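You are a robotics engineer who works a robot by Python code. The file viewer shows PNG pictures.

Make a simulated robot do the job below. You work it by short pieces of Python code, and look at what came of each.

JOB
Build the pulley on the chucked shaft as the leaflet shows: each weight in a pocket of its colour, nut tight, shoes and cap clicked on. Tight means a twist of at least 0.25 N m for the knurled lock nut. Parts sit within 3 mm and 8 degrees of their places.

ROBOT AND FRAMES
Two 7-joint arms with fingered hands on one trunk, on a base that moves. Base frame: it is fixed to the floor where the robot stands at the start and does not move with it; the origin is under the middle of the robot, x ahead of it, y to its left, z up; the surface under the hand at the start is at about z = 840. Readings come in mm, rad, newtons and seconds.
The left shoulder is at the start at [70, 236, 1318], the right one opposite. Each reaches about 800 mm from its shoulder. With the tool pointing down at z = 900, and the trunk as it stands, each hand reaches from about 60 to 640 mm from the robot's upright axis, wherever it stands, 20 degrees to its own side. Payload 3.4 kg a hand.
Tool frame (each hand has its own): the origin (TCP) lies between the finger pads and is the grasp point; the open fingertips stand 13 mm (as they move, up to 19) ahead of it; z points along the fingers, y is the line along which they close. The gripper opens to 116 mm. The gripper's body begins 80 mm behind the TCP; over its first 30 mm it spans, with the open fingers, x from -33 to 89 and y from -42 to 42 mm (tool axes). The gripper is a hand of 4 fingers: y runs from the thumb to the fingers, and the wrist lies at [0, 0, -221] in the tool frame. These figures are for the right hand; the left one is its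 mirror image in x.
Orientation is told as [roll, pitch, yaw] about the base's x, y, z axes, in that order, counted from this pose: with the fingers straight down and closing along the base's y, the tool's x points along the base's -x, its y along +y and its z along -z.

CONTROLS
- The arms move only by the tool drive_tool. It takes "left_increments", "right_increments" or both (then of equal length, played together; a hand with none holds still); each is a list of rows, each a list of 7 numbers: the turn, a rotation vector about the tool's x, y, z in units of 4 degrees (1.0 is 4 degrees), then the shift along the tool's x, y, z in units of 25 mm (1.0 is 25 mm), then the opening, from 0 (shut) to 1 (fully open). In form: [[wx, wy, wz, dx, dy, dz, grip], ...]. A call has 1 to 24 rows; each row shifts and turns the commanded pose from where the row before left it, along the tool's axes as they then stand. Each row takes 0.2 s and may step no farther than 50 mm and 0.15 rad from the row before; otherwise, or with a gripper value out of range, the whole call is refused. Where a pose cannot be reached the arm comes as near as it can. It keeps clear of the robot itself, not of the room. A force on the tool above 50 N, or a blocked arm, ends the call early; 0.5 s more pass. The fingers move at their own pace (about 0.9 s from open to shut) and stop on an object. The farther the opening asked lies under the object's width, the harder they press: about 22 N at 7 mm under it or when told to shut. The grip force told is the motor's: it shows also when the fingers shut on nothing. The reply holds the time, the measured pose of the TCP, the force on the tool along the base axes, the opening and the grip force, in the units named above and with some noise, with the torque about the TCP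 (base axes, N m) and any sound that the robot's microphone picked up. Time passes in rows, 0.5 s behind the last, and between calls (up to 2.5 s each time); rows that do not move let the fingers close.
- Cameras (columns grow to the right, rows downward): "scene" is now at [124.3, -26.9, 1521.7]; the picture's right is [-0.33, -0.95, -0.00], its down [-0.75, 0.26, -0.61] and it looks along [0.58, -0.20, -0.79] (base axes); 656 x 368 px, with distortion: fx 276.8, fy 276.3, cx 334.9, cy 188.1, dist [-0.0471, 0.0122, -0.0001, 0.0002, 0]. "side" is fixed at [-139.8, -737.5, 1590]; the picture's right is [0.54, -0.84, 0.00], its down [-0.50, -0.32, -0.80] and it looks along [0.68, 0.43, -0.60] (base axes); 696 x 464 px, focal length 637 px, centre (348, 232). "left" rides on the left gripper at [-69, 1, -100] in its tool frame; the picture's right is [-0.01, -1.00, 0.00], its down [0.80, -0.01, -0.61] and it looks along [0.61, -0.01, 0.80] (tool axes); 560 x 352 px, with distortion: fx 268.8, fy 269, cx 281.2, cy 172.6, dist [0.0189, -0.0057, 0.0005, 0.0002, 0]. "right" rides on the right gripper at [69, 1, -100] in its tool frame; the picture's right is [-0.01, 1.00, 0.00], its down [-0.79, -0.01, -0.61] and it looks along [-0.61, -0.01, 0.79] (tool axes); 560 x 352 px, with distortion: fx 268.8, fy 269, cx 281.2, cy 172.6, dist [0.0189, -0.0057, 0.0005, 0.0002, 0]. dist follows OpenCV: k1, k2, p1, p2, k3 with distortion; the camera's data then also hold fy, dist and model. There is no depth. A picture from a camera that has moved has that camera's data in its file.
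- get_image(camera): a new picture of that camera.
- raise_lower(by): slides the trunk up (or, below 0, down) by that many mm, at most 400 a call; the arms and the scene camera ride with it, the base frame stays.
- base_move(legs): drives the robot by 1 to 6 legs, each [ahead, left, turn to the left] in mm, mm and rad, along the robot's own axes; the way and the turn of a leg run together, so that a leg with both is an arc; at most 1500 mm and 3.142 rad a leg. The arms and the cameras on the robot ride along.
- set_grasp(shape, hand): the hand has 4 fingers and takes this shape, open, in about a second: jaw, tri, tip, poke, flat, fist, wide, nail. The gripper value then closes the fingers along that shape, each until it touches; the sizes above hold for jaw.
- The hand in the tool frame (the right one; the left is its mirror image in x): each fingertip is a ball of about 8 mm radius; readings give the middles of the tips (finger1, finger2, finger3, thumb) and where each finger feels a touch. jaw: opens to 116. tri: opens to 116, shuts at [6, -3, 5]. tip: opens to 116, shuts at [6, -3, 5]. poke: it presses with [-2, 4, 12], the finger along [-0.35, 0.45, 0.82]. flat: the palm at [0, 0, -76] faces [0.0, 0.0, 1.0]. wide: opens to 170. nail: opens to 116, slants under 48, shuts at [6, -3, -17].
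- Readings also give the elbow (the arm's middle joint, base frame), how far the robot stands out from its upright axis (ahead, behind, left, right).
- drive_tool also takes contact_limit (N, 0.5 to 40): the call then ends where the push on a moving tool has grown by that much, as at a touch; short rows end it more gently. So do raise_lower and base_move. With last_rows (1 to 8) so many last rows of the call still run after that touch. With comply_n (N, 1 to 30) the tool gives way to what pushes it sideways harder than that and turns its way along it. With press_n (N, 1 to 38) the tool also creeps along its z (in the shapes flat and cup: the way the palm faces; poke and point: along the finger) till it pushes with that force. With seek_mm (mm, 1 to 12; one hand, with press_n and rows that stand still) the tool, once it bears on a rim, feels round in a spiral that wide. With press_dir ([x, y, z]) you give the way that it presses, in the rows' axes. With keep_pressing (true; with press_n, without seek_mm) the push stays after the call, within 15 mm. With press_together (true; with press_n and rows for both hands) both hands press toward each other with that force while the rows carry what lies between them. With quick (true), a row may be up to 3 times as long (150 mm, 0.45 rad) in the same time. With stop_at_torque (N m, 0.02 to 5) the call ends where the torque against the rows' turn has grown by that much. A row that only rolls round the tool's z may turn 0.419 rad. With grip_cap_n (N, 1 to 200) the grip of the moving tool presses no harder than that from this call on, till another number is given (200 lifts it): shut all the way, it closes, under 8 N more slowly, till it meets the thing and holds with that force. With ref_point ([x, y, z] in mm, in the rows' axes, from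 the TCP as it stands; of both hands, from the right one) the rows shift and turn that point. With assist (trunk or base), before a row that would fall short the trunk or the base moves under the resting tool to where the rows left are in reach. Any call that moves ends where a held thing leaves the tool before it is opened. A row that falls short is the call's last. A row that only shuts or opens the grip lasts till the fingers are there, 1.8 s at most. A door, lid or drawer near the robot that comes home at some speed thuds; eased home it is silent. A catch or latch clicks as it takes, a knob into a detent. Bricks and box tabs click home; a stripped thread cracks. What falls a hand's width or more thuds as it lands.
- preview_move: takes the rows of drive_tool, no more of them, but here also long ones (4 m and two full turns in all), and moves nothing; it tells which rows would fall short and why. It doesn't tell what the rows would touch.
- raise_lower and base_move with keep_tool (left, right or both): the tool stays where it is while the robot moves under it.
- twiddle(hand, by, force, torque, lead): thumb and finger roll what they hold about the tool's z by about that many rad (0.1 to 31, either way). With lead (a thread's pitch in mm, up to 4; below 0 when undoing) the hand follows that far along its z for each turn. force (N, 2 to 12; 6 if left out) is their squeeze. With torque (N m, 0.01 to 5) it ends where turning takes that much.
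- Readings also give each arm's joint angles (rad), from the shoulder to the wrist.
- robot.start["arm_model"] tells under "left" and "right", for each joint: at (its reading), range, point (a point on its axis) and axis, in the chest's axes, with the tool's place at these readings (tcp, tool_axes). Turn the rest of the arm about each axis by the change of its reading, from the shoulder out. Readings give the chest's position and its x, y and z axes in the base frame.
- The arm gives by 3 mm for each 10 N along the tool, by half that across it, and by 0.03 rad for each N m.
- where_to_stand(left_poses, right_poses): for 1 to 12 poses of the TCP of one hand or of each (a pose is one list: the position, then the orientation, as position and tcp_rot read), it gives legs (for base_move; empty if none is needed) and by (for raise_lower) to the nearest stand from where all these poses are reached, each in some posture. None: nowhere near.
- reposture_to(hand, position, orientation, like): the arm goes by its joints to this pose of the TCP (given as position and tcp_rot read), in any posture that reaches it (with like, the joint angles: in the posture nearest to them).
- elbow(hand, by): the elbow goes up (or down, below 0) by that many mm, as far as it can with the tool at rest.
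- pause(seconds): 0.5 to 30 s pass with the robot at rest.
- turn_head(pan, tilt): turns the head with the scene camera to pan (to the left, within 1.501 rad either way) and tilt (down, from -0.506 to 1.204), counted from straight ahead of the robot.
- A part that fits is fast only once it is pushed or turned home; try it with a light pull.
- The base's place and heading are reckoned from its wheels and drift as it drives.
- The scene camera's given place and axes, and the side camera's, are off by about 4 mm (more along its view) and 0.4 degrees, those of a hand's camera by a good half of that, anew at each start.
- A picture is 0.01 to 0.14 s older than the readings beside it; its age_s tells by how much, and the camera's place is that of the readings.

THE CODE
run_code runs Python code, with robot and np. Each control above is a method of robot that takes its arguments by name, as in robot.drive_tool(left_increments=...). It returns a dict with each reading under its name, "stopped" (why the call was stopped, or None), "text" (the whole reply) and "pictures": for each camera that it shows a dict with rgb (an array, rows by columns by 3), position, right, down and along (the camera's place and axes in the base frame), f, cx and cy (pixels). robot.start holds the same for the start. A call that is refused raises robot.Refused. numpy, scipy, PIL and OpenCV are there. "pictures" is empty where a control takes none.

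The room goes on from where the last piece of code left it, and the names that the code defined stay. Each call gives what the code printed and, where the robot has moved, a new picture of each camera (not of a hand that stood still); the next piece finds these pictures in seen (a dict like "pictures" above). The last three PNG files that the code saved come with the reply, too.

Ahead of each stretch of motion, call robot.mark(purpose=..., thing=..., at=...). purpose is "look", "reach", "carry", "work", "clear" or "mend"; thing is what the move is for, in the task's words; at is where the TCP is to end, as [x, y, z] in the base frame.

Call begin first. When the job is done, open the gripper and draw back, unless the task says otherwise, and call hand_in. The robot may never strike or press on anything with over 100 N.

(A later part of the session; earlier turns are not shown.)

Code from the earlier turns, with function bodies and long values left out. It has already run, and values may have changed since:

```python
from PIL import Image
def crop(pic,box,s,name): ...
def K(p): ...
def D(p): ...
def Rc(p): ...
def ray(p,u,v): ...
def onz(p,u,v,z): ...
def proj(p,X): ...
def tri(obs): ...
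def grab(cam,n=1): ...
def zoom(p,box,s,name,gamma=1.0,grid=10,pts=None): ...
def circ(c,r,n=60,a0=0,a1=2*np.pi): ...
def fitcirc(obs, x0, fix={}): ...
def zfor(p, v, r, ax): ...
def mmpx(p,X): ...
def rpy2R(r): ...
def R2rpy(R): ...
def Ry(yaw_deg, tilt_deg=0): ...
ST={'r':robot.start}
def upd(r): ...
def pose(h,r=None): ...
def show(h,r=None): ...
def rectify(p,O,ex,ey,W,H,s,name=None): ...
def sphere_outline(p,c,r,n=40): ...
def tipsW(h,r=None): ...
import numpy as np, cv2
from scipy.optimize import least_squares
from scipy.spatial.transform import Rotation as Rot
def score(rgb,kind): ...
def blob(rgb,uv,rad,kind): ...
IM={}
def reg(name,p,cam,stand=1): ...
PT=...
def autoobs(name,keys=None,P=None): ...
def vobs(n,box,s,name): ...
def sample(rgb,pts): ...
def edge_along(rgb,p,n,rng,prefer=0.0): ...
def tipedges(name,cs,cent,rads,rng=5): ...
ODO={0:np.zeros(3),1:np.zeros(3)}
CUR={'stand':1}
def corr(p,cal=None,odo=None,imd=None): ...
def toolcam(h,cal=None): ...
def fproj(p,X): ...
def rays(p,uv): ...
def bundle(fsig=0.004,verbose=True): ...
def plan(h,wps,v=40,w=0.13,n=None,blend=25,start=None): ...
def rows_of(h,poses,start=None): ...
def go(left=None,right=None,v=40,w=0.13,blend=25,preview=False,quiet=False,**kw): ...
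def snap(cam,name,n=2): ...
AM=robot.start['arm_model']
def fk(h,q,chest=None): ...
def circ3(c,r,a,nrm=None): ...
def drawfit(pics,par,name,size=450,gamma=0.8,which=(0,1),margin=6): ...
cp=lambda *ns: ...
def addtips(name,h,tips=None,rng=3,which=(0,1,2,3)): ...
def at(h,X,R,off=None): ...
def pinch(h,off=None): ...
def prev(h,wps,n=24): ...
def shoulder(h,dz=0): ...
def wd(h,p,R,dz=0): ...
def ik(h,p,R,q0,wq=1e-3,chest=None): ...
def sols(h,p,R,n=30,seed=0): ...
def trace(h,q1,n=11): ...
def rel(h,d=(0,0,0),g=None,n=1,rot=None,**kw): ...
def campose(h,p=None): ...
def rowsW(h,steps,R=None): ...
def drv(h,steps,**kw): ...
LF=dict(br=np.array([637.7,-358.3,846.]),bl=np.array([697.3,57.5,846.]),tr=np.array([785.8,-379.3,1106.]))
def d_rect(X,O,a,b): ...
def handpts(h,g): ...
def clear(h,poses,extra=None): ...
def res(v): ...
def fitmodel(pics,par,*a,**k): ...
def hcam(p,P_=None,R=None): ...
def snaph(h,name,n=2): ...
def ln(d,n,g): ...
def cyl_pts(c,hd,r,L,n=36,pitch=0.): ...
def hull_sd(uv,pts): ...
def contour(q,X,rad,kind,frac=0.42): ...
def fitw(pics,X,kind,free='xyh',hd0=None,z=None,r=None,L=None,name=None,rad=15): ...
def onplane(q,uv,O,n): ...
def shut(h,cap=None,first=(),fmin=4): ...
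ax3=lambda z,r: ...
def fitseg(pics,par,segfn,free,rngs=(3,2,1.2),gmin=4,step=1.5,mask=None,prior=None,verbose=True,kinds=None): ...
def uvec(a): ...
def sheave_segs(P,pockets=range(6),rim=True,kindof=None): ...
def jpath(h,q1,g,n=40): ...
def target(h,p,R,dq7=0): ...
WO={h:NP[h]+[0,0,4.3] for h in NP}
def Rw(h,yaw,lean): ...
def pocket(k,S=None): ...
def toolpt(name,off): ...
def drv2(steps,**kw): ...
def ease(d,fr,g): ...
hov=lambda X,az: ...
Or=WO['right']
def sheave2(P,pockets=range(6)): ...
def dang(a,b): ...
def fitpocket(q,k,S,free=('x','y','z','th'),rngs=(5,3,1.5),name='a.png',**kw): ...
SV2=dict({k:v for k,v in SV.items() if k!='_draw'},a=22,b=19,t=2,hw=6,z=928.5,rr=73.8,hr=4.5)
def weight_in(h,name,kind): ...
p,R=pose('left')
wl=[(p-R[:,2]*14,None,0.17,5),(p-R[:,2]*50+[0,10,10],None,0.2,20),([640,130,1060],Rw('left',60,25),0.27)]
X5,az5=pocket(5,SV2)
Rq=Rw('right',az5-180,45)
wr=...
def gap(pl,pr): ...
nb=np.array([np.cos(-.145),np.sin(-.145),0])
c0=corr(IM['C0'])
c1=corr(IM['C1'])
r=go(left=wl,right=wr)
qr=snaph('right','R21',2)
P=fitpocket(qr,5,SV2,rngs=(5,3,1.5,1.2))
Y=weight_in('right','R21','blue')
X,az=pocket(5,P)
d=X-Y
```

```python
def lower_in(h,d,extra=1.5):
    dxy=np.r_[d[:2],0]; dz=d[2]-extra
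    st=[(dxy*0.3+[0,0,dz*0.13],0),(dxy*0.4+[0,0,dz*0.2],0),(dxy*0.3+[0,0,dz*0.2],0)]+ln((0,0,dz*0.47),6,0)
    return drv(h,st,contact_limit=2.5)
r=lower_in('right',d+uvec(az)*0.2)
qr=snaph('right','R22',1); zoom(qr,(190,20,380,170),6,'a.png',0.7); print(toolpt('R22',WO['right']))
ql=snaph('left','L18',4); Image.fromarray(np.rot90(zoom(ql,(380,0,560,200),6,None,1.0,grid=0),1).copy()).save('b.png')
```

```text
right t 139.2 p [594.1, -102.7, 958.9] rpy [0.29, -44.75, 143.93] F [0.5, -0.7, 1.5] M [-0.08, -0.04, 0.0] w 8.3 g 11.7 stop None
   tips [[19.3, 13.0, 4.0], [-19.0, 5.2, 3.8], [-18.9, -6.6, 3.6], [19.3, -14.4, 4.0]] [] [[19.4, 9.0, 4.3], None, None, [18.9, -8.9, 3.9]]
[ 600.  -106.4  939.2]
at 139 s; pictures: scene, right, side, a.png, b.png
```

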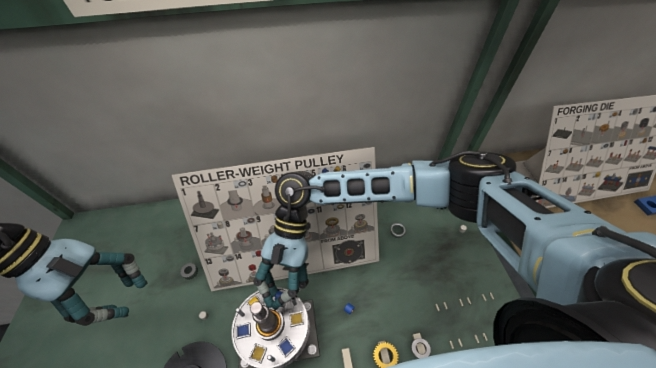

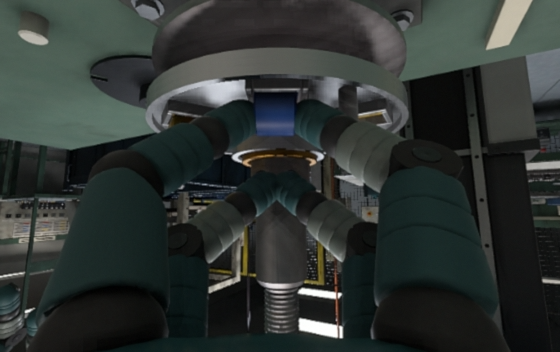

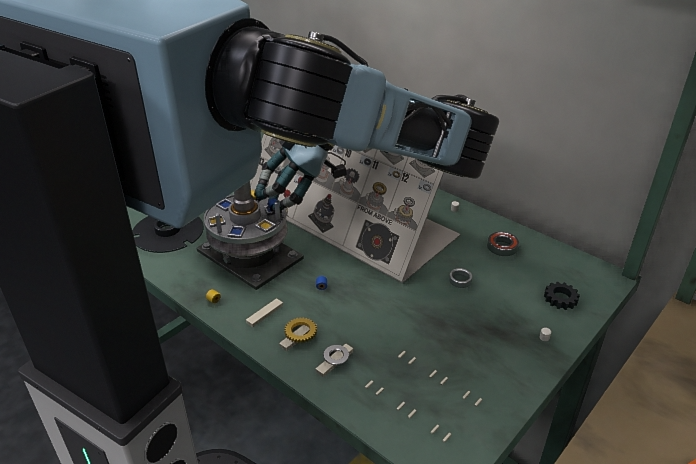

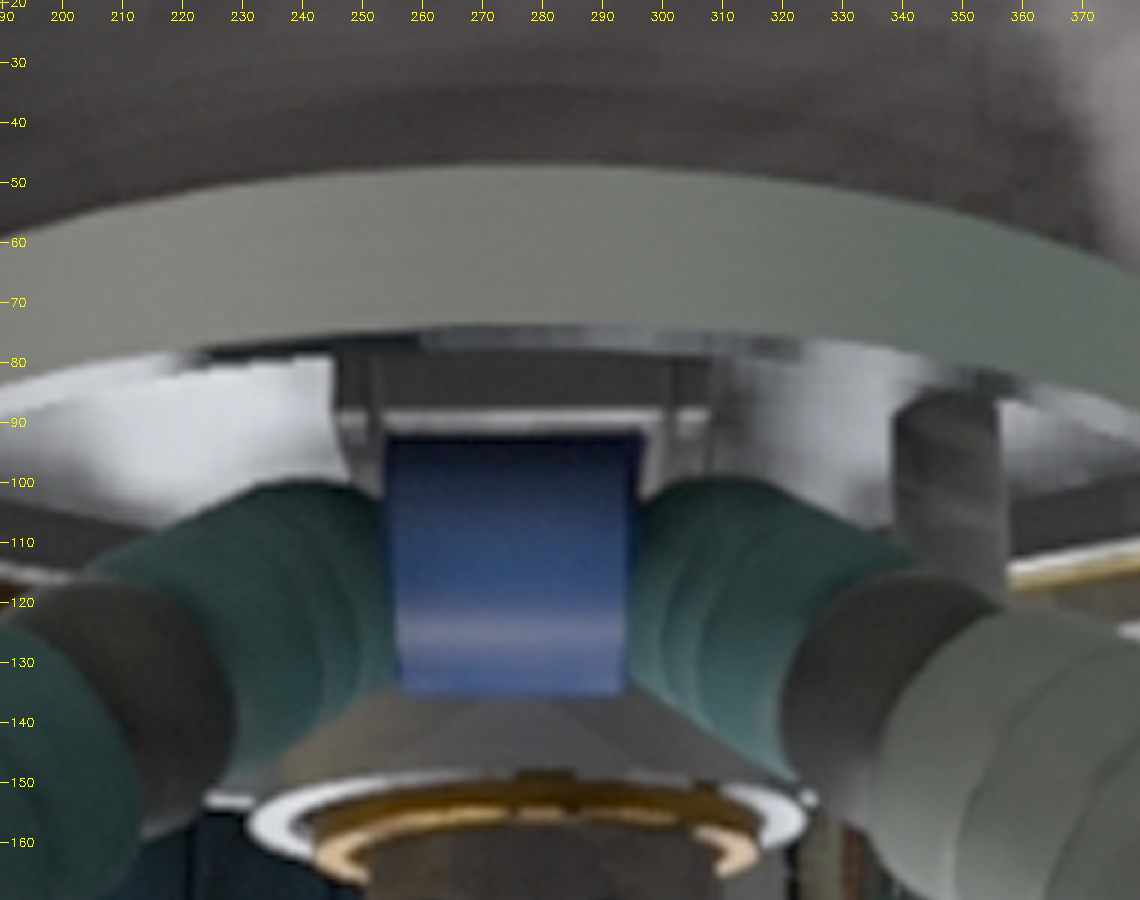

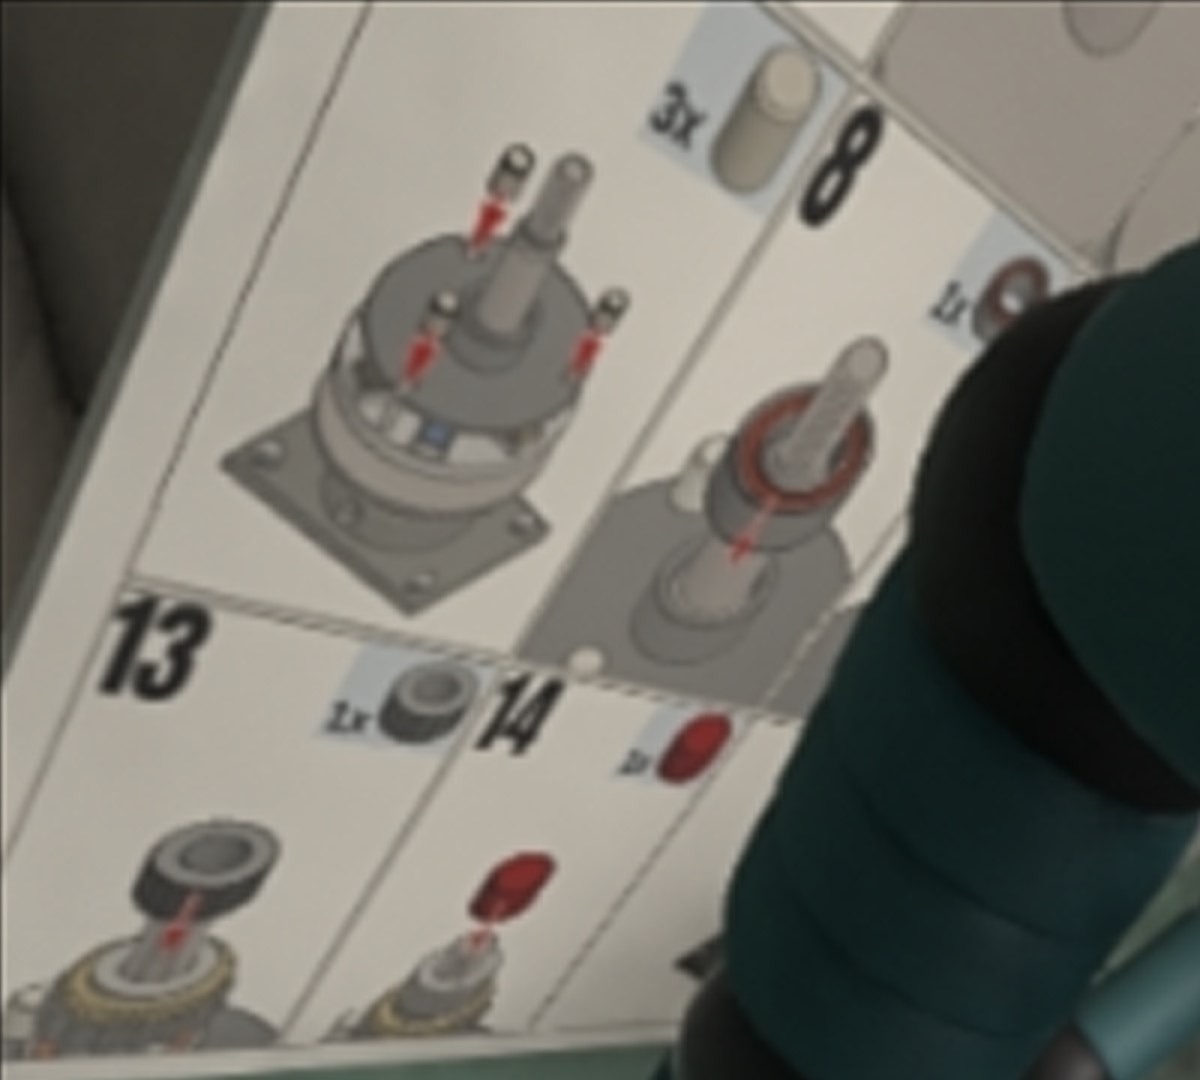

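```python
robot.mark(purpose='clear',thing='blue weight',at=[620,-200,1060])
r=drv('right',[((0,0,0),0.165)])
p,R=pose('right')
r=go(right=[(p-R[:,2]*14,None,0.165,5),(p-R[:,2]*40+[0,-5,10],None,0.2,20)])
def armclear(h,q,ch):
    _,_,pts=fk(h,q,ch); t=np.linspace(0,1,12)[:,None]
    F_=pts[5]+(pts[3]-pts[5])*t; rr=np.r_[48,np.full(9,40),50,58]
    return (d_rect(F_,LF['br'],LF['bl']-LF['br'],LF['tr']-LF['br'])-rr).min()-2
def swivels(h,p,R,ch,q0):
    out=[];q=np.array(q0)
    rg=np.array(AM[h]['range'])
    for ez in (-120,-80,-40,0,40,80):
        def res(q):
            P_,Q,pts=fk(h,q,ch); return np.r_[(P_-p)/50,Rot.from_matrix(Q@R.T).as_rotvec()*2,(pts[3][2]-ch[2]-ez)/1000]
        s=least_squares(res,np.clip(q,rg[:,0]+.01,rg[:,1]-.01),bounds=(rg[:,0],rg[:,1]),max_nfev=40); q=s.x
        out.append((round(fk(h,q,ch)[2][3][2]),round(armclear(h,q,ch)),'' if np.linalg.norm(s.fun[:6])<.02 else 'X'))
    return out
ch0=np.array(ST['r']['chest position'])
for dx,dz in ((90,0),(120,0),(120,60),(150,0),(150,60),(150,115)):
    ch=ch0+[dx,0,dz]
    for h,X,yaw in(('left',[910,-135,850.3],108),('right',[901,-209,850.3],90)):
        R=Rw(h,yaw,12); p=at(h,X,R,WO[h]); print(dx,dz,h,round(np.linalg.norm(p+R@[0,0,-221.4]-ch-np.array(AM[h]['point'][1]))),swivels(h,p,R,ch,ST['r'][h+'_joint angles']))
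```

```text
right t 140.2 p [593.4, -102.2, 959.1] rpy [0.29, -44.75, 143.87] F [0.3, 1.0, -0.2] M [-0.02, -0.03, -0.02] w 19.0 g 0.1 stop None
   tips [[18.8, 17.9, 3.5], [-18.7, 14.7, 5.4], [-18.5, -14.4, 5.2], [19.2, -17.8, 3.3]] [] None
right t 142.2 p [615.9, -124.2, 994.5] rpy [0.17, -44.69, 143.93] F [0.0, -0.8, 0.8] M [-0.05, 0.01, 0.0] w 22.7 g 0.1 stop None
   err [-0.4 -0.6 -3. ] [0.03, -0.09, -0.02] tips [[19.3, 18.9, 4.4], [-18.7, 19.2, 4.6], [-19.9, -19.8, 4.7], [19.3, -19.7, 5.5]] q [1.103, 0.48, -1.48, 1.569, -1.197, 1.37, 0.021]
["right joints allow a turn about the tool's z of: [3.665, -2.967]"]
90 0 left 560 [(1196, -30, ''), (1236, -20, ''), (1258, -15, ''), (1259, -15, ''), (1260, -15, ''), (1261, -15, '')]
90 0 right 534 [(1196, -14, ''), (1236, 1, ''), (1276, 14, ''), (1287, 15, ''), (1287, 15, ''), (1287, 14, '')]
120 0 left 535 [(1196, -26, ''), (1236, -14, ''), (1276, -5, ''), (1284, -3, ''), (1285, -3, ''), (1285, -4, '')]
120 0 right 508 [(1196, -9, ''), (1236, 9, ''), (1276, 21, ''), (1303, 25, ''), (1304, 25, ''), (1304, 25, '')]
120 60 left 564 [(1256, -14, ''), (1278, -8, ''), (1279, -8, ''), (1279, -8, ''), (1280, -8, ''), (1281, -8, 'X')]
120 60 right 539 [(1256, 10, ''), (1296, 21, ''), (1306, 23, ''), (1307, 23, ''), (1307, 22, ''), (1307, 22, '')]
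150 0 left 512 [(1196, -24, ''), (1236, -8, ''), (1276, 1, ''), (1301, 6, ''), (1302, 6, ''), (1302, 6, '')]
150 0 right 483 [(1196, -1, ''), (1236, 17, ''), (1276, 28, ''), (1315, 34, ''), (1315, 34, ''), (1316, 34, '')]
150 60 left 542 [(1256, -8, ''), (1296, 3, ''), (1301, 4, ''), (1301, 4, ''), (1301, 4, ''), (1302, 4, '')]
150 60 right 515 [(1256, 17, ''), (1296, 29, ''), (1321, 33, ''), (1321, 33, ''), (1321, 33, ''), (1321, 33, '')]
150 115 left 574 [(1288, -5, ''), (1289, -5, ''), (1290, -5, ''), (1291, -4, 'X'), (1292, -4, 'X'), (1292, -4, 'X')]
150 115 right 548 [(1308, 26, ''), (1320, 28, ''), (1320, 28, ''), (1320, 28, ''), (1321, 28, ''), (1321, 28, '')]
at 142 s; pictures: scene, right, side
```

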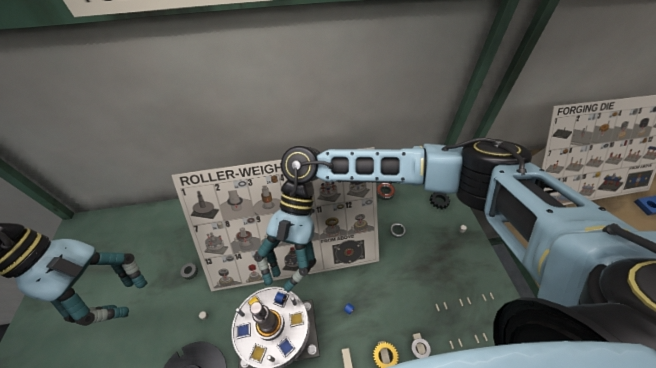

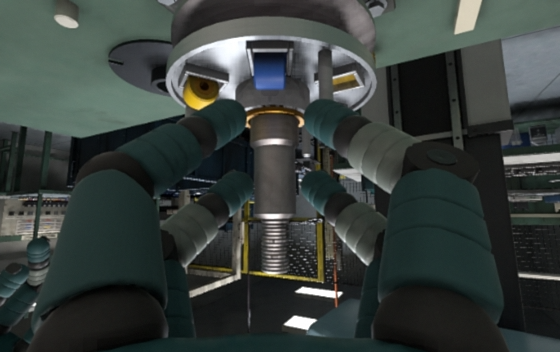

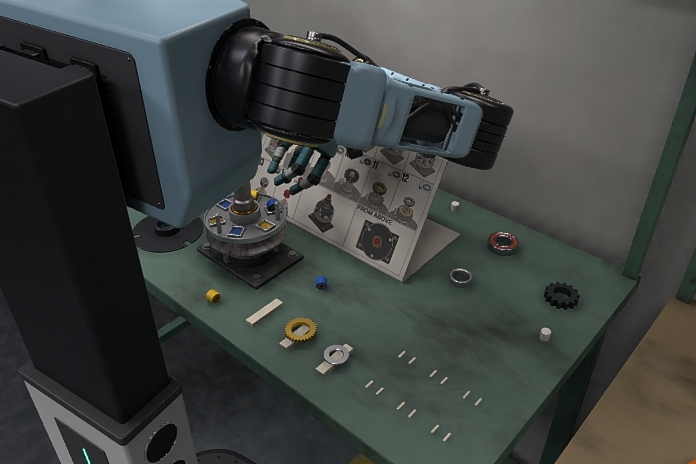

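```python
s1=corr(snap('side','S10',3)); l1=corr(IM['L1'])
Image.fromarray(np.hstack([cv2.resize(zoom(s1,(0,330,240,464),3,None,0.7,grid=20),(720,402)),cv2.resize(zoom(l1,(190,150,350,260),4,None,0.7,grid=20),(585,402))])).save('a.png')
print('front edge',[onz(corr(IM['R2']),*uv,840)@nb for uv in[(180,194.5),(380,191),(540,189)]],[onz(corr(IM['R2']),*uv,840) for uv in[(180,194.5),(540,189)]])
Image.fromarray(np.hstack([zoom(IM['L12'],(220,228,280,282),11,None,0.7),zoom(IM['L13'],(216,264,276,318),11,None,0.7)])).save('b.png')
```

```text
front edge [np.float64(389.8381961797728), np.float64(388.55849557208), np.float64(387.0123866207283)] [array([ 378.7, -104.3,  840. ]), array([ 333.2, -396.9,  840. ])]
at 142 s; pictures: a.png, b.png
```

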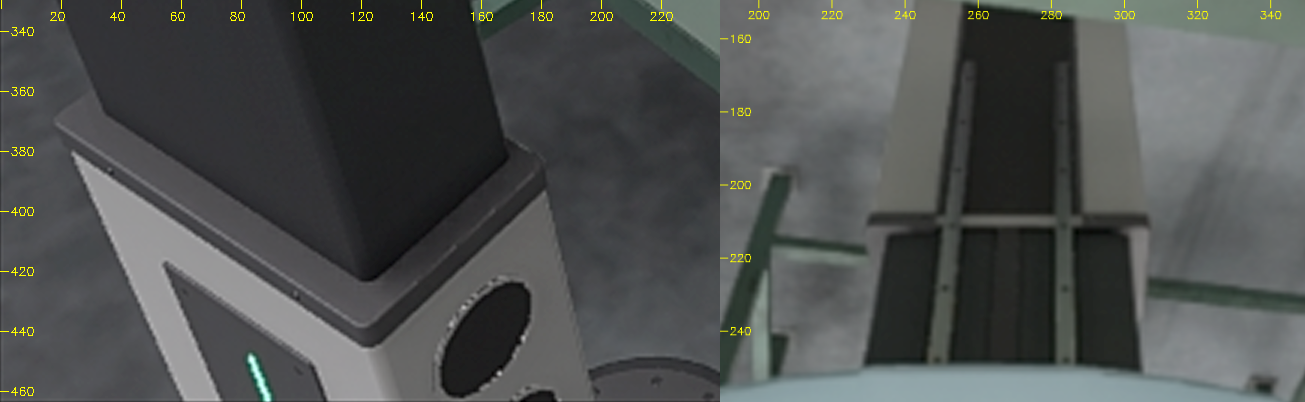

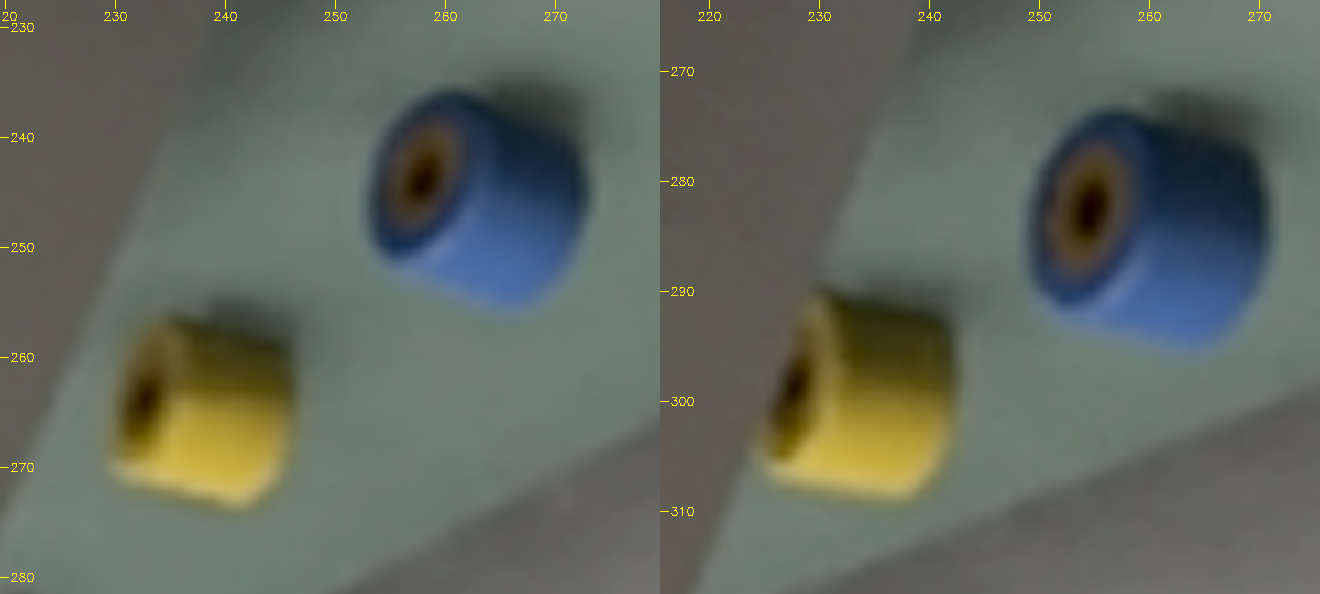

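```python
print('column front right',tri([(s1,180.5,382),(l1,306.5,210.5)]))
def Rwr(h,yaw,lean,roll):
    # roll: turn about the level axis of the lean direction, wrist toward the wall for roll>0
    ax_=uvec(yaw); return Rot.from_rotvec(ax_*np.radians(roll)).as_matrix()@Rw(h,yaw,lean)
for dx,dy,dz in ((105,0,0),(105,-60,0),(105,0,40),(120,0,30)):
  for roll,lean in ((0,10),(7,10),(7,0),(7,22)):
    ch=ch0+[dx,dy,dz]; out=[]
    for h,X,yaw in(('left',[910,-135,850.3],74),('right',[901,-209,850.3],81.5)):
        R=Rwr(h,yaw,lean,roll); p=at(h,X,R,WO[h]); wr_=p+R@[0,0,-221.4]
        out.append((h[0],round(np.linalg.norm(wr_-ch-np.array(AM[h]['point'][1]))),'n',round(wr_@nb),[s for s in swivels(h,p,R,ch,ST['r'][h+'_joint angles'])][1:4]))
    print(dx,dy,dz,roll,lean,out)
```

```text
column front right (array([ 225.5, -237.5,  906.3]), [array([1.4, 0.4]), array([-0.6,  0.4])])
105 0 0 0 10 [('l', 562, 'n', 923, [(1236, -9, ''), (1255, -4, ''), (1257, -4, '')]), ('r', 520, 'n', 922, [(1236, 3, ''), (1276, 15, ''), (1297, 18, '')])]
105 0 0 7 10 [('l', 588, 'n', 951, [(1205, -18, 'X'), (1213, -15, 'X'), (1221, -12, 'X')]), ('r', 543, 'n', 950, [(1236, 14, ''), (1276, 27, ''), (1278, 27, '')])]
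105 0 0 7 0 [('l', 595, 'n', 945, [(1205, -21, 'X'), (1209, -20, 'X'), (1210, -19, 'X')]), ('r', 559, 'n', 950, [(1236, 12, ''), (1260, 20, ''), (1261, 20, '')])]
105 0 0 7 22 [('l', 586, 'n', 956, [(1202, -19, 'X'), (1214, -15, 'X'), (1220, -13, 'X')]), ('r', 531, 'n', 948, [(1236, 9, ''), (1276, 24, ''), (1283, 25, '')])]
105 -60 0 0 10 [('l', 542, 'n', 923, [(1236, -9, ''), (1276, 3, ''), (1280, 3, '')]), ('r', 538, 'n', 922, [(1236, 5, ''), (1276, 14, ''), (1283, 15, '')])]
105 -60 0 7 10 [('l', 568, 'n', 951, [(1236, 1, ''), (1247, 4, ''), (1249, 5, '')]), ('r', 561, 'n', 950, [(1236, 14, ''), (1258, 20, ''), (1259, 21, '')])]
105 -60 0 7 0 [('l', 571, 'n', 945, [(1236, -2, ''), (1242, 0, ''), (1244, 0, '')]), ('r', 580, 'n', 950, [(1220, -2, ''), (1225, 0, 'X'), (1225, 0, 'X')])]
105 -60 0 7 22 [('l', 570, 'n', 956, [(1231, -4, ''), (1239, 0, ''), (1241, 0, '')]), ('r', 544, 'n', 948, [(1236, 12, ''), (1271, 23, ''), (1272, 23, '')])]
105 0 40 0 10 [('l', 580, 'n', 923, [(1239, -13, ''), (1243, -12, 'X'), (1246, -12, 'X')]), ('r', 539, 'n', 922, [(1276, 13, ''), (1299, 16, ''), (1299, 16, '')])]
105 0 40 7 10 [('l', 606, 'n', 951, [(1226, -14, 'X'), (1226, -14, 'X'), (1226, -14, 'X')]), ('r', 562, 'n', 950, [(1274, 23, ''), (1275, 23, ''), (1276, 23, '')])]
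105 0 40 7 0 [('l', 612, 'n', 945, [(1227, -21, 'X'), (1227, -21, 'X'), (1227, -20, 'X')]), ('r', 577, 'n', 950, [(1247, 10, ''), (1251, 11, 'X'), (1253, 12, 'X')])]
105 0 40 7 22 [('l', 604, 'n', 956, [(1222, -20, 'X'), (1222, -19, 'X'), (1223, -19, 'X')]), ('r', 551, 'n', 948, [(1276, 21, ''), (1283, 23, ''), (1284, 23, '')])]
120 0 30 0 10 [('l', 564, 'n', 923, [(1266, 0, ''), (1267, 0, ''), (1268, 0, '')]), ('r', 522, 'n', 922, [(1266, 15, ''), (1306, 22, ''), (1307, 22, '')])]
120 0 30 7 10 [('l', 589, 'n', 951, [(1221, -12, 'X'), (1227, -9, 'X'), (1230, -8, 'X')]), ('r', 544, 'n', 950, [(1266, 27, ''), (1289, 33, ''), (1290, 33, '')])]
120 0 30 7 0 [('l', 596, 'n', 945, [(1221, -15, 'X'), (1224, -13, 'X'), (1226, -13, 'X')]), ('r', 560, 'n', 950, [(1266, 25, ''), (1272, 26, ''), (1273, 26, '')])]
120 0 30 7 22 [('l', 587, 'n', 956, [(1220, -12, 'X'), (1225, -10, 'X'), (1228, -9, 'X')]), ('r', 533, 'n', 948, [(1266, 23, ''), (1293, 31, ''), (1294, 31, '')])]
at 142 s; pictures: none, as the robot has not moved
```

```python
def fkB(h,q,B):
    p,R,pts=fk(h,q,(0,0,0)); Z=Rot.from_rotvec([0,0,B[3]]).as_matrix(); c=np.array(B[:3])
    return c+Z@p,Z@R,c+pts@Z.T
def armcl(pts):
    t=np.linspace(0,1,16)[:,None]; F_=pts[5]+(pts[3]-pts[5])*t; rr=np.r_[46,np.full(12,40),45,52,58]
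    return (d_rect(F_,LF['br'],LF['bl']-LF['br'],LF['tr']-LF['br'])-rr).min()-2
def swv(h,p,R,B,ezs=(-180,-130,-80,-30)):
    rg=np.array(AM[h]['range']); q=np.array([1.4,0.6,-1.9,1.2,-1.0,1.2,0.]); out=[]
    for ez in ezs:
        def res(q):
            P_,Q,pts=fkB(h,q,B); return np.r_[(P_-p)/50,Rot.from_matrix(Q@R.T).as_rotvec()*2,(pts[3][2]-B[2]-ez)/1500]
        s=least_squares(res,np.clip(q,rg[:,0]+.01,rg[:,1]-.01),bounds=(rg[:,0],rg[:,1]),max_nfev=25); q=s.x; pts=fkB(h,q,B)[2]
        out.append((round(pts[3][2]),round(armcl(pts))) if np.linalg.norm(s.fun[:6])<.02 else 'X')
    return out
def standat(y,th,dz,gap_=16):
    th=np.radians(th); Z=Rot.from_rotvec([0,0,th]).as_matrix(); m=max((Z@np.array([-55,s*104,0]))@nb for s in(-1,1))
    return np.array([(389-gap_-m-y*nb[1])/nb[0],y,1318+dz,th])
for y,th,dz in ((-170,-8.3,0),(-220,-8.3,0),(-170,-16,0),(-170,-8.3,-70)):
    B=standat(y,th,dz); print('stand',B[:3],th)
    for h,X,yaw in(('left',[910,-135,850.3],74),('right',[901,-209,850.3],81.5)):
        for lean,roll in ((10,0),(10,6),(28,3),(43,0)):
            R=Rwr(h,yaw,lean,roll); p=at(h,X,R,WO[h]); wr_=p+R@[0,0,-221.4]; sh=fkB(h,AM[h]['at'],B)[2][1]
            print('   ',h,lean,roll,round(np.linalg.norm(wr_-sh)),'n',round(wr_@nb),swv(h,p,R,B))
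```

```text
stand [ 407.7 -170.  1318. ] -8.3
    left 10 0 501 n 923 [(1168, -31), (1188, -22), (1238, 0), (1288, 15)]
    left 10 6 523 n 947 [(1147, -37), (1188, -15), (1238, 10), (1282, 27)]
    left 28 3 517 n 943 [(1145, -37), (1187, -27), (1233, -4), (1270, 12)]
    left 43 0 528 n 939 [(1162, -11), (1188, -10), (1235, -8), (1264, -3)]
    right 10 0 546 n 922 [(1153, -35), (1188, -19), (1236, 1), (1265, 8)]
    right 10 6 566 n 946 [(1176, -21), (1188, -15), (1215, -1), (1251, 12)]
    right 28 3 536 n 933 [(1139, -40), (1184, -27), (1225, -6), (1270, 9)]
    right 43 0 528 n 921 [(1138, -10), (1174, -7), (1220, -10), (1254, -10)]
stand [ 400.4 -220.  1318. ] -8.3
    left 10 0 492 n 923 [(1165, -33), (1188, -24), (1238, -4), (1280, 11)]
    left 10 6 514 n 947 [(1148, -36), (1187, -18), (1238, 7), (1280, 24)]
    left 28 3 516 n 943 [(1185, -29), (1188, -27), (1238, -6), (1281, 14)]
    left 43 0 532 n 939 [(1176, -23), (1188, -22), (1235, -18), (1262, -7)]
    right 10 0 571 n 922 [(1183, -25), (1188, -23), (1212, -12), (1242, -4)]
    right 10 6 589 n 946 ['X', 'X', 'X', 'X']
    right 28 3 555 n 933 [(1155, -41), (1184, -27), (1219, -9), (1256, 2)]
    right 43 0 542 n 921 [(1138, -6), (1168, -3), (1203, -6), (1251, -11)]
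stand [ 393.1 -170.  1318. ] -16
    left 10 0 484 n 923 [(1196, -16), (1188, -20), (1238, 2), (1288, 18)]
    left 10 6 505 n 947 [(1183, -15), (1188, -12), (1238, 13), (1287, 32)]
    left 28 3 502 n 943 [(1160, -39), (1188, -26), (1233, -2), (1279, 18)]
    left 43 0 515 n 939 [(1171, -7), (1188, -7), (1238, -4), (1265, 2)]
    right 10 0 587 n 922 ['X', 'X', 'X', 'X']
    right 10 6 607 n 946 ['X', 'X', 'X', 'X']
    right 28 3 577 n 933 [(1176, -38), (1185, -36), (1198, -31), (1212, -25)]
    right 43 0 568 n 921 [(1154, -35), (1182, -33), (1207, -37), (1222, -39)]
stand [ 407.7 -170.  1248. ] -8.3
    left 10 0 472 n 923 [(1121, -40), (1118, -40), (1168, -26), (1218, -5)]
    left 10 6 495 n 947 [(1123, -40), (1118, -41), (1168, -21), (1218, 4)]
    left 28 3 486 n 943 [(1128, -29), (1118, -30), (1168, -26), (1218, -8)]
    left 43 0 494 n 939 [(1081, 0), (1118, 4), (1168, 4), (1212, -1)]
    right 10 0 520 n 922 [(1112, -37), (1118, -37), (1168, -22), (1218, -1)]
    right 10 6 540 n 946 [(1117, -38), (1118, -38), (1168, -18), (1214, 4)]
    right 28 3 506 n 933 [(1080, -27), (1118, -24), (1168, -21), (1214, -7)]
    right 43 0 494 n 921 [(1070, 4), (1118, 9), (1168, 7), (1210, -1)]
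at 142 s; pictures: none, as the robot has not moved
```

```python
for y,th,dz in ((-140,-7,0),(-140,-7,25),(-155,-6,15)):
    B=standat(y,th,dz); print('stand',B[:3],th)
    for h,X,yaw in(('left',[910,-135,850.3],74),('right',[901,-209,850.3],81.5)):
        R=Rwr(h,yaw,12,5); p=at(h,X,R,WO[h]); wr_=p+R@[0,0,-221.4]; sh=fkB(h,AM[h]['at'],B)[2][1]
        print('   ',h,round(np.linalg.norm(wr_-sh)),'n',round(wr_@nb),swv(h,p,R,B,(-90,-60,-20)))
B=standat(-145,-7,0); print(B)
Zb=Rot.from_rotvec([0,0,B[3]]).as_matrix(); c_now=np.array([281,-135,0.]); c_new=np.array([B[0],B[1],0.])
back=lambda p,R:(c_now+Zb.T@(np.array(p,float)-c_new),Zb.T@R)
RL=Rwr('left',74,12,5); RR=Rwr('right',81.5,12,5)
pl,Rl_=back([925,140,985],RL); pr,Rr_=back([840,-535,985],RR); print(pl,pr)
wl=[(pl,Rl_,0.27)]; wr=[([625,-390,1030],Rw('right',108,25),0.27),(pr,Rr_,0.27)]
clear('left',plan('left',wl,n=40)); clear('right',plan('right',wr,n=60))
for h,p,R in(('left',pl,Rl_),('right',pr,Rr_)):
    ps=[]
    for t in np.linspace(0,1,15):
        Z=Rot.from_rotvec([0,0,B[3]*t]).as_matrix(); ps.append((c_now+(c_new-c_now)*t+Z@(p-c_now),Z@R,0.27))
    clear(h,ps)
r=go(left=wl,right=wr,preview=True)
```

```text
stand [ 409.7 -140.  1318. ] -7
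    left 532 n 944 [(1228, 4), (1258, 16), (1285, 24)]
    right 544 n 942 [(1228, 6), (1257, 17), (1277, 22)]
stand [ 409.7 -140.  1343. ] -7
    left 544 n 944 [(1253, 12), (1282, 22), (1287, 23)]
    right 556 n 942 [(1251, 12), (1274, 19), (1275, 19)]
stand [ 405.6 -155.  1333. ] -6
    left 541 n 944 [(1243, 7), (1273, 19), (1286, 22)]
    right 555 n 942 [(1238, 9), (1260, 16), (1272, 19)]
[ 409.  -145.  1318.    -0.1]
[758.5 210.8 985. ] [ 756.4 -469.6  985. ]
left clear {'leaf': 110, 'shaft': 188, 'table': 126, 'disc': 154, 'wall': 211} wrist dist 363 473
right clear {'leaf': 16, 'shaft': 43, 'table': 126, 'disc': 12, 'wall': 105} wrist dist 337 464
left clear {'leaf': 109, 'shaft': 300, 'table': 126, 'disc': 242, 'wall': 30} wrist dist 473 621
right clear {'leaf': 70, 'shaft': 389, 'table': 126, 'disc': 331, 'wall': 18} wrist dist 464 559
12 rows; every row is in reach
left fingertips at the last pose, as now bent (base frame): [[735.0, 233.0, 981.0], [730.0, 196.0, 988.0], [776.0, 189.0, 984.0], [782.0, 225.0, 976.0]]
right fingertips at the last pose, as now bent (base frame): [[736.0, -487.0, 979.0], [737.0, -450.0, 986.0], [777.0, -451.0, 982.0], [775.0, -488.0, 974.0]]
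at 142 s; pictures: scene, side
```

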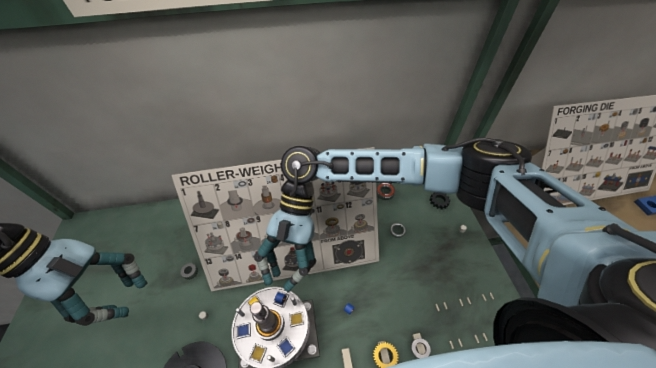

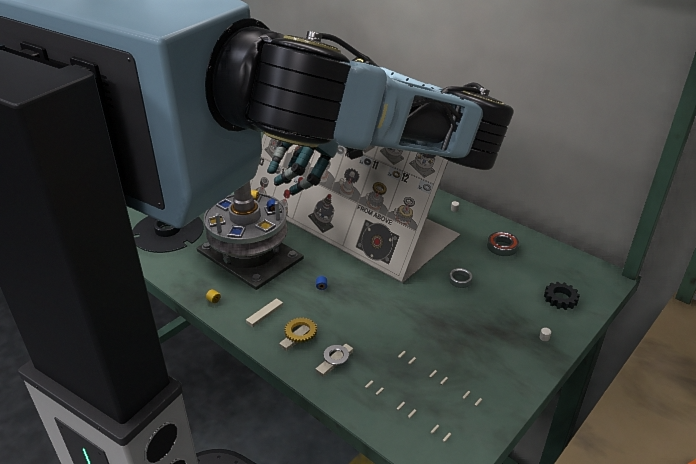

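```python
pl,Rl_=back([915,140,985],RL); pr,Rr_=back([825,-535,985],RR)
wl=[(pl,Rl_,0.27)]; wr=[([612,-390,1030],Rw('right',108,25),0.27),(pr,Rr_,0.27)]
robot.mark(purpose='reach',thing='weights behind the leaflet',at=[915,140,985])
r=go(left=wl,right=wr)
print(r['robot x, y, heading'],r['left_elbow'],r['right_elbow'])
```

```text
left t 145.9 p [745.8, 210.9, 987.1] rpy [4.98, 11.8, 82.05] F [-0.5, 0.1, -1.3] M [0.03, 0.0, 0.03] w 30.4 g 0.1 stop None
   err [-2.7  1.4  2.1] [0.13, -0.14, 0.01] tips [[-19.1, 22.6, 3.9], [19.2, 23.1, 4.7], [18.7, -22.6, 5.2], [-19.4, -24.3, 5.3]] q [1.648, 1.098, -2.03, 1.51, -1.274, 1.223, 0.161]
right t 145.9 p [743.9, -472.4, 983.4] rpy [5.27, -12.09, 87.61] F [0.1, 0.7, -0.2] M [-0.02, -0.01, -0.01] w 29.8 g 0.0 stop None
   err [ 2.4 -1.  -1.6] [0.14, 0.15, 0.2] tips [[19.0, 23.8, 4.8], [-19.2, 23.0, 5.0], [-18.5, -22.8, 5.5], [18.8, -22.8, 5.1]] q [1.18, 1.157, -1.431, 1.555, -1.489, 1.347, 0.382]
["left joints allow a turn about the tool's z of: [3.142, -2.967]", "right joints allow a turn about the tool's z of: [2.618, -3.316]"]
[279.0, -138.8, -0.003] [496.0, 335.3, 1317.2] [478.4, -609.0, 1271.6]
at 146 s; pictures: scene, right, left, side
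```

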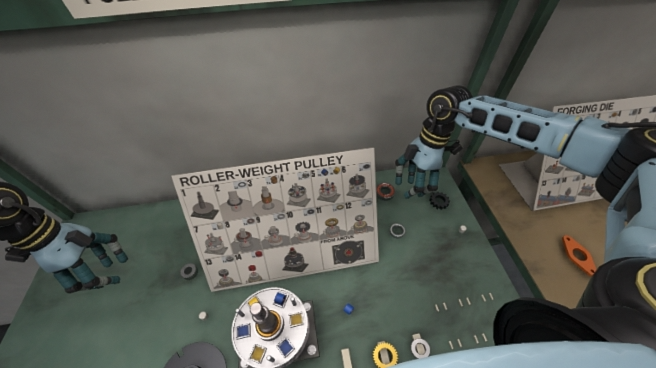

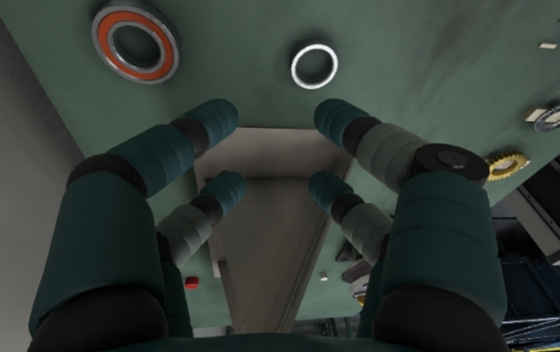

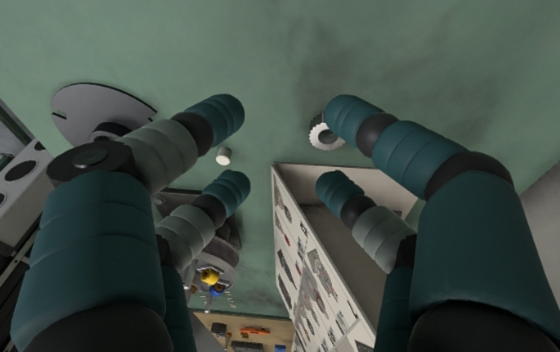

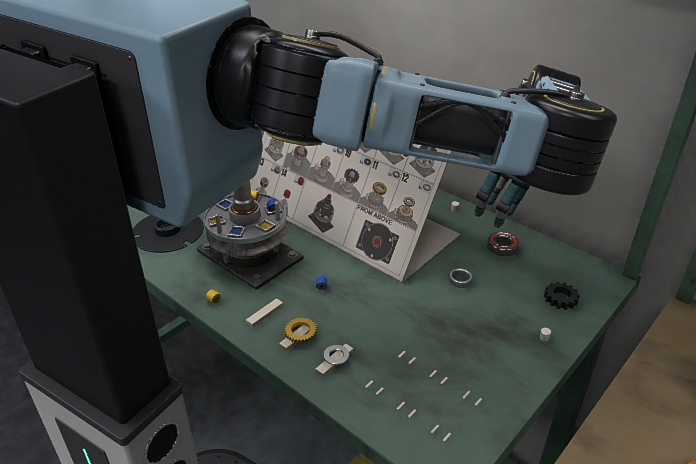

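```python
assert not ST['r']['stopped']
r=upd(robot.base_move(legs=[[126,-2,float(np.radians(-7))]]))
print(r['stopped'],r['robot x, y, heading'],r['chest position'],r['left_elbow'],r['right_elbow']); show('left'); show('right')
```

```text
None [406.7, -144.4, -0.121] [407.6, -144.9, 1318.8] [676.2, 292.4, 1321.0] [541.1, -640.1, 1270.9]
left t 148.1 p [910.5, 138.4, 987.9] rpy [4.93, 11.63, 75.0] F [-0.3, 0.4, -0.4] M [0.01, 0.0, 0.02] w 30.4 g 0.1 stop None
right t 148.1 p [822.4, -537.8, 984.9] rpy [5.16, -12.15, 80.5] F [0.5, -0.5, 0.2] M [-0.01, -0.02, 0.0] w 29.8 g 0.2 stop None
at 148 s; pictures: scene, right, left, side
```

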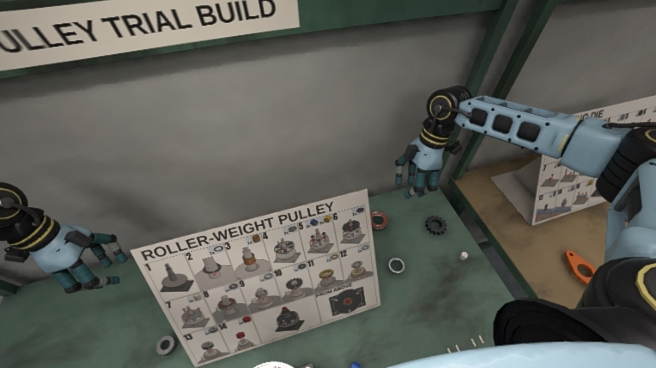

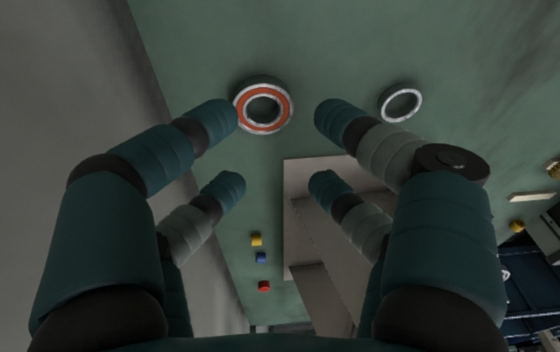

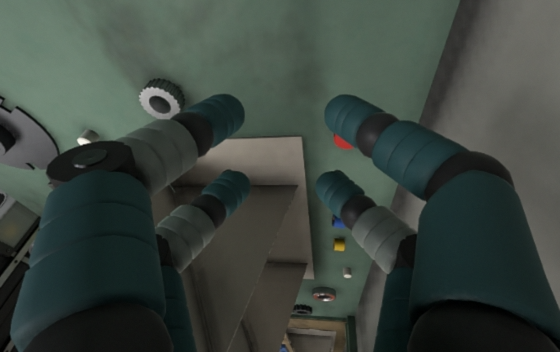

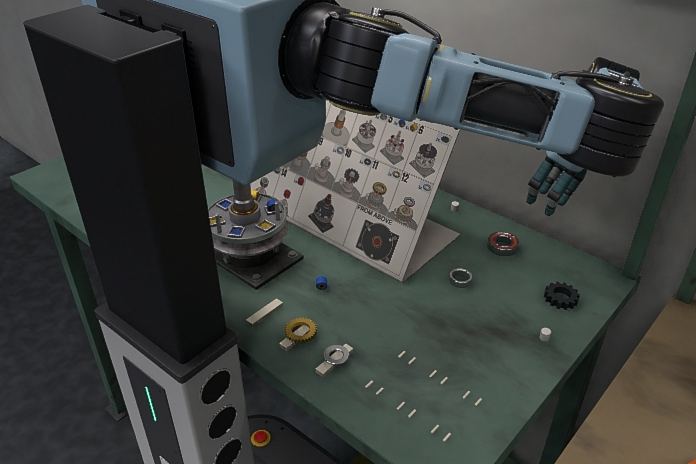

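```python
def locate(pics_obs):
    """rigid 2D offset that takes the known world points to the present base frame"""
    c0=np.array([555,-76,0.])
    def T(v,X): return (np.array(X,float)-c0)@Rot.from_rotvec([0,0,v[2]]).as_matrix().T+c0+[v[0],v[1],0]
    def res(v): return np.concatenate([(fproj(q,T(v,X))[0]-uv) for q,X,uv in pics_obs])
    s=least_squares(res,[0,0,0],loss='soft_l1',f_scale=0.5,x_scale=[1,1,.002]); print('offset',np.round(s.x[:2],1),np.degrees(s.x[2]).round(2),'res',np.round(s.fun,1)); return s.x,(lambda X:T(s.x,X))
CUR['stand']=2; ODO[2]=np.zeros(3)
c=corr(snap('scene','C6',3)); ql=snaph('left','L19',3); qr=snaph('right','R23',3)
ob=[]
for q,ks in ((c,['shoeR','st6','st7','st8','st9']),(ql,['shoeB']),(qr,['yel1'])):
    for k in ks:
        X,kind,rad=PT[k]; uv=fproj(q,np.array(X))[0]; b=blob(q['rgb'],uv,rad/mmpx(q,X)+3,kind); print(k,uv,b)
        if b is not None and k in('shoeR','st8','st9','shoeB'): ob.append((q,X,b))
for k in('lf_tr','lf_tl','lf_br','spacer'): print(k,fproj(c,PT[k][0]))
zoom(c,(110,170,490,368),3.6,'a.png',0.8,grid=10); zoom(qr,(180,140,330,340),5,'b.png',0.7); zoom(ql,(250,120,440,340),4.5,'c.png',0.7)
```

```text
shoeR [463.1 255.3] [463.6 255.2]
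st6 [473.  343.3] [473.1 342. ]
st7 [480.7 339.4] [480.8 338.7]
st8 [495.7 333.2] [482.2 339.5]
st9 [502.9 329.7] None
shoeB [348.3 271.4] [346.2 273.4]
yel1 [517.1 224.6] [517.2 225.6]
lf_tr [[365.7 189.1]]
lf_tl [[127.6 251.6]]
lf_br [[379.8 305.3]]
spacer [[395.3 265.3]]
at 148 s; pictures: a.png, b.png, c.png
```

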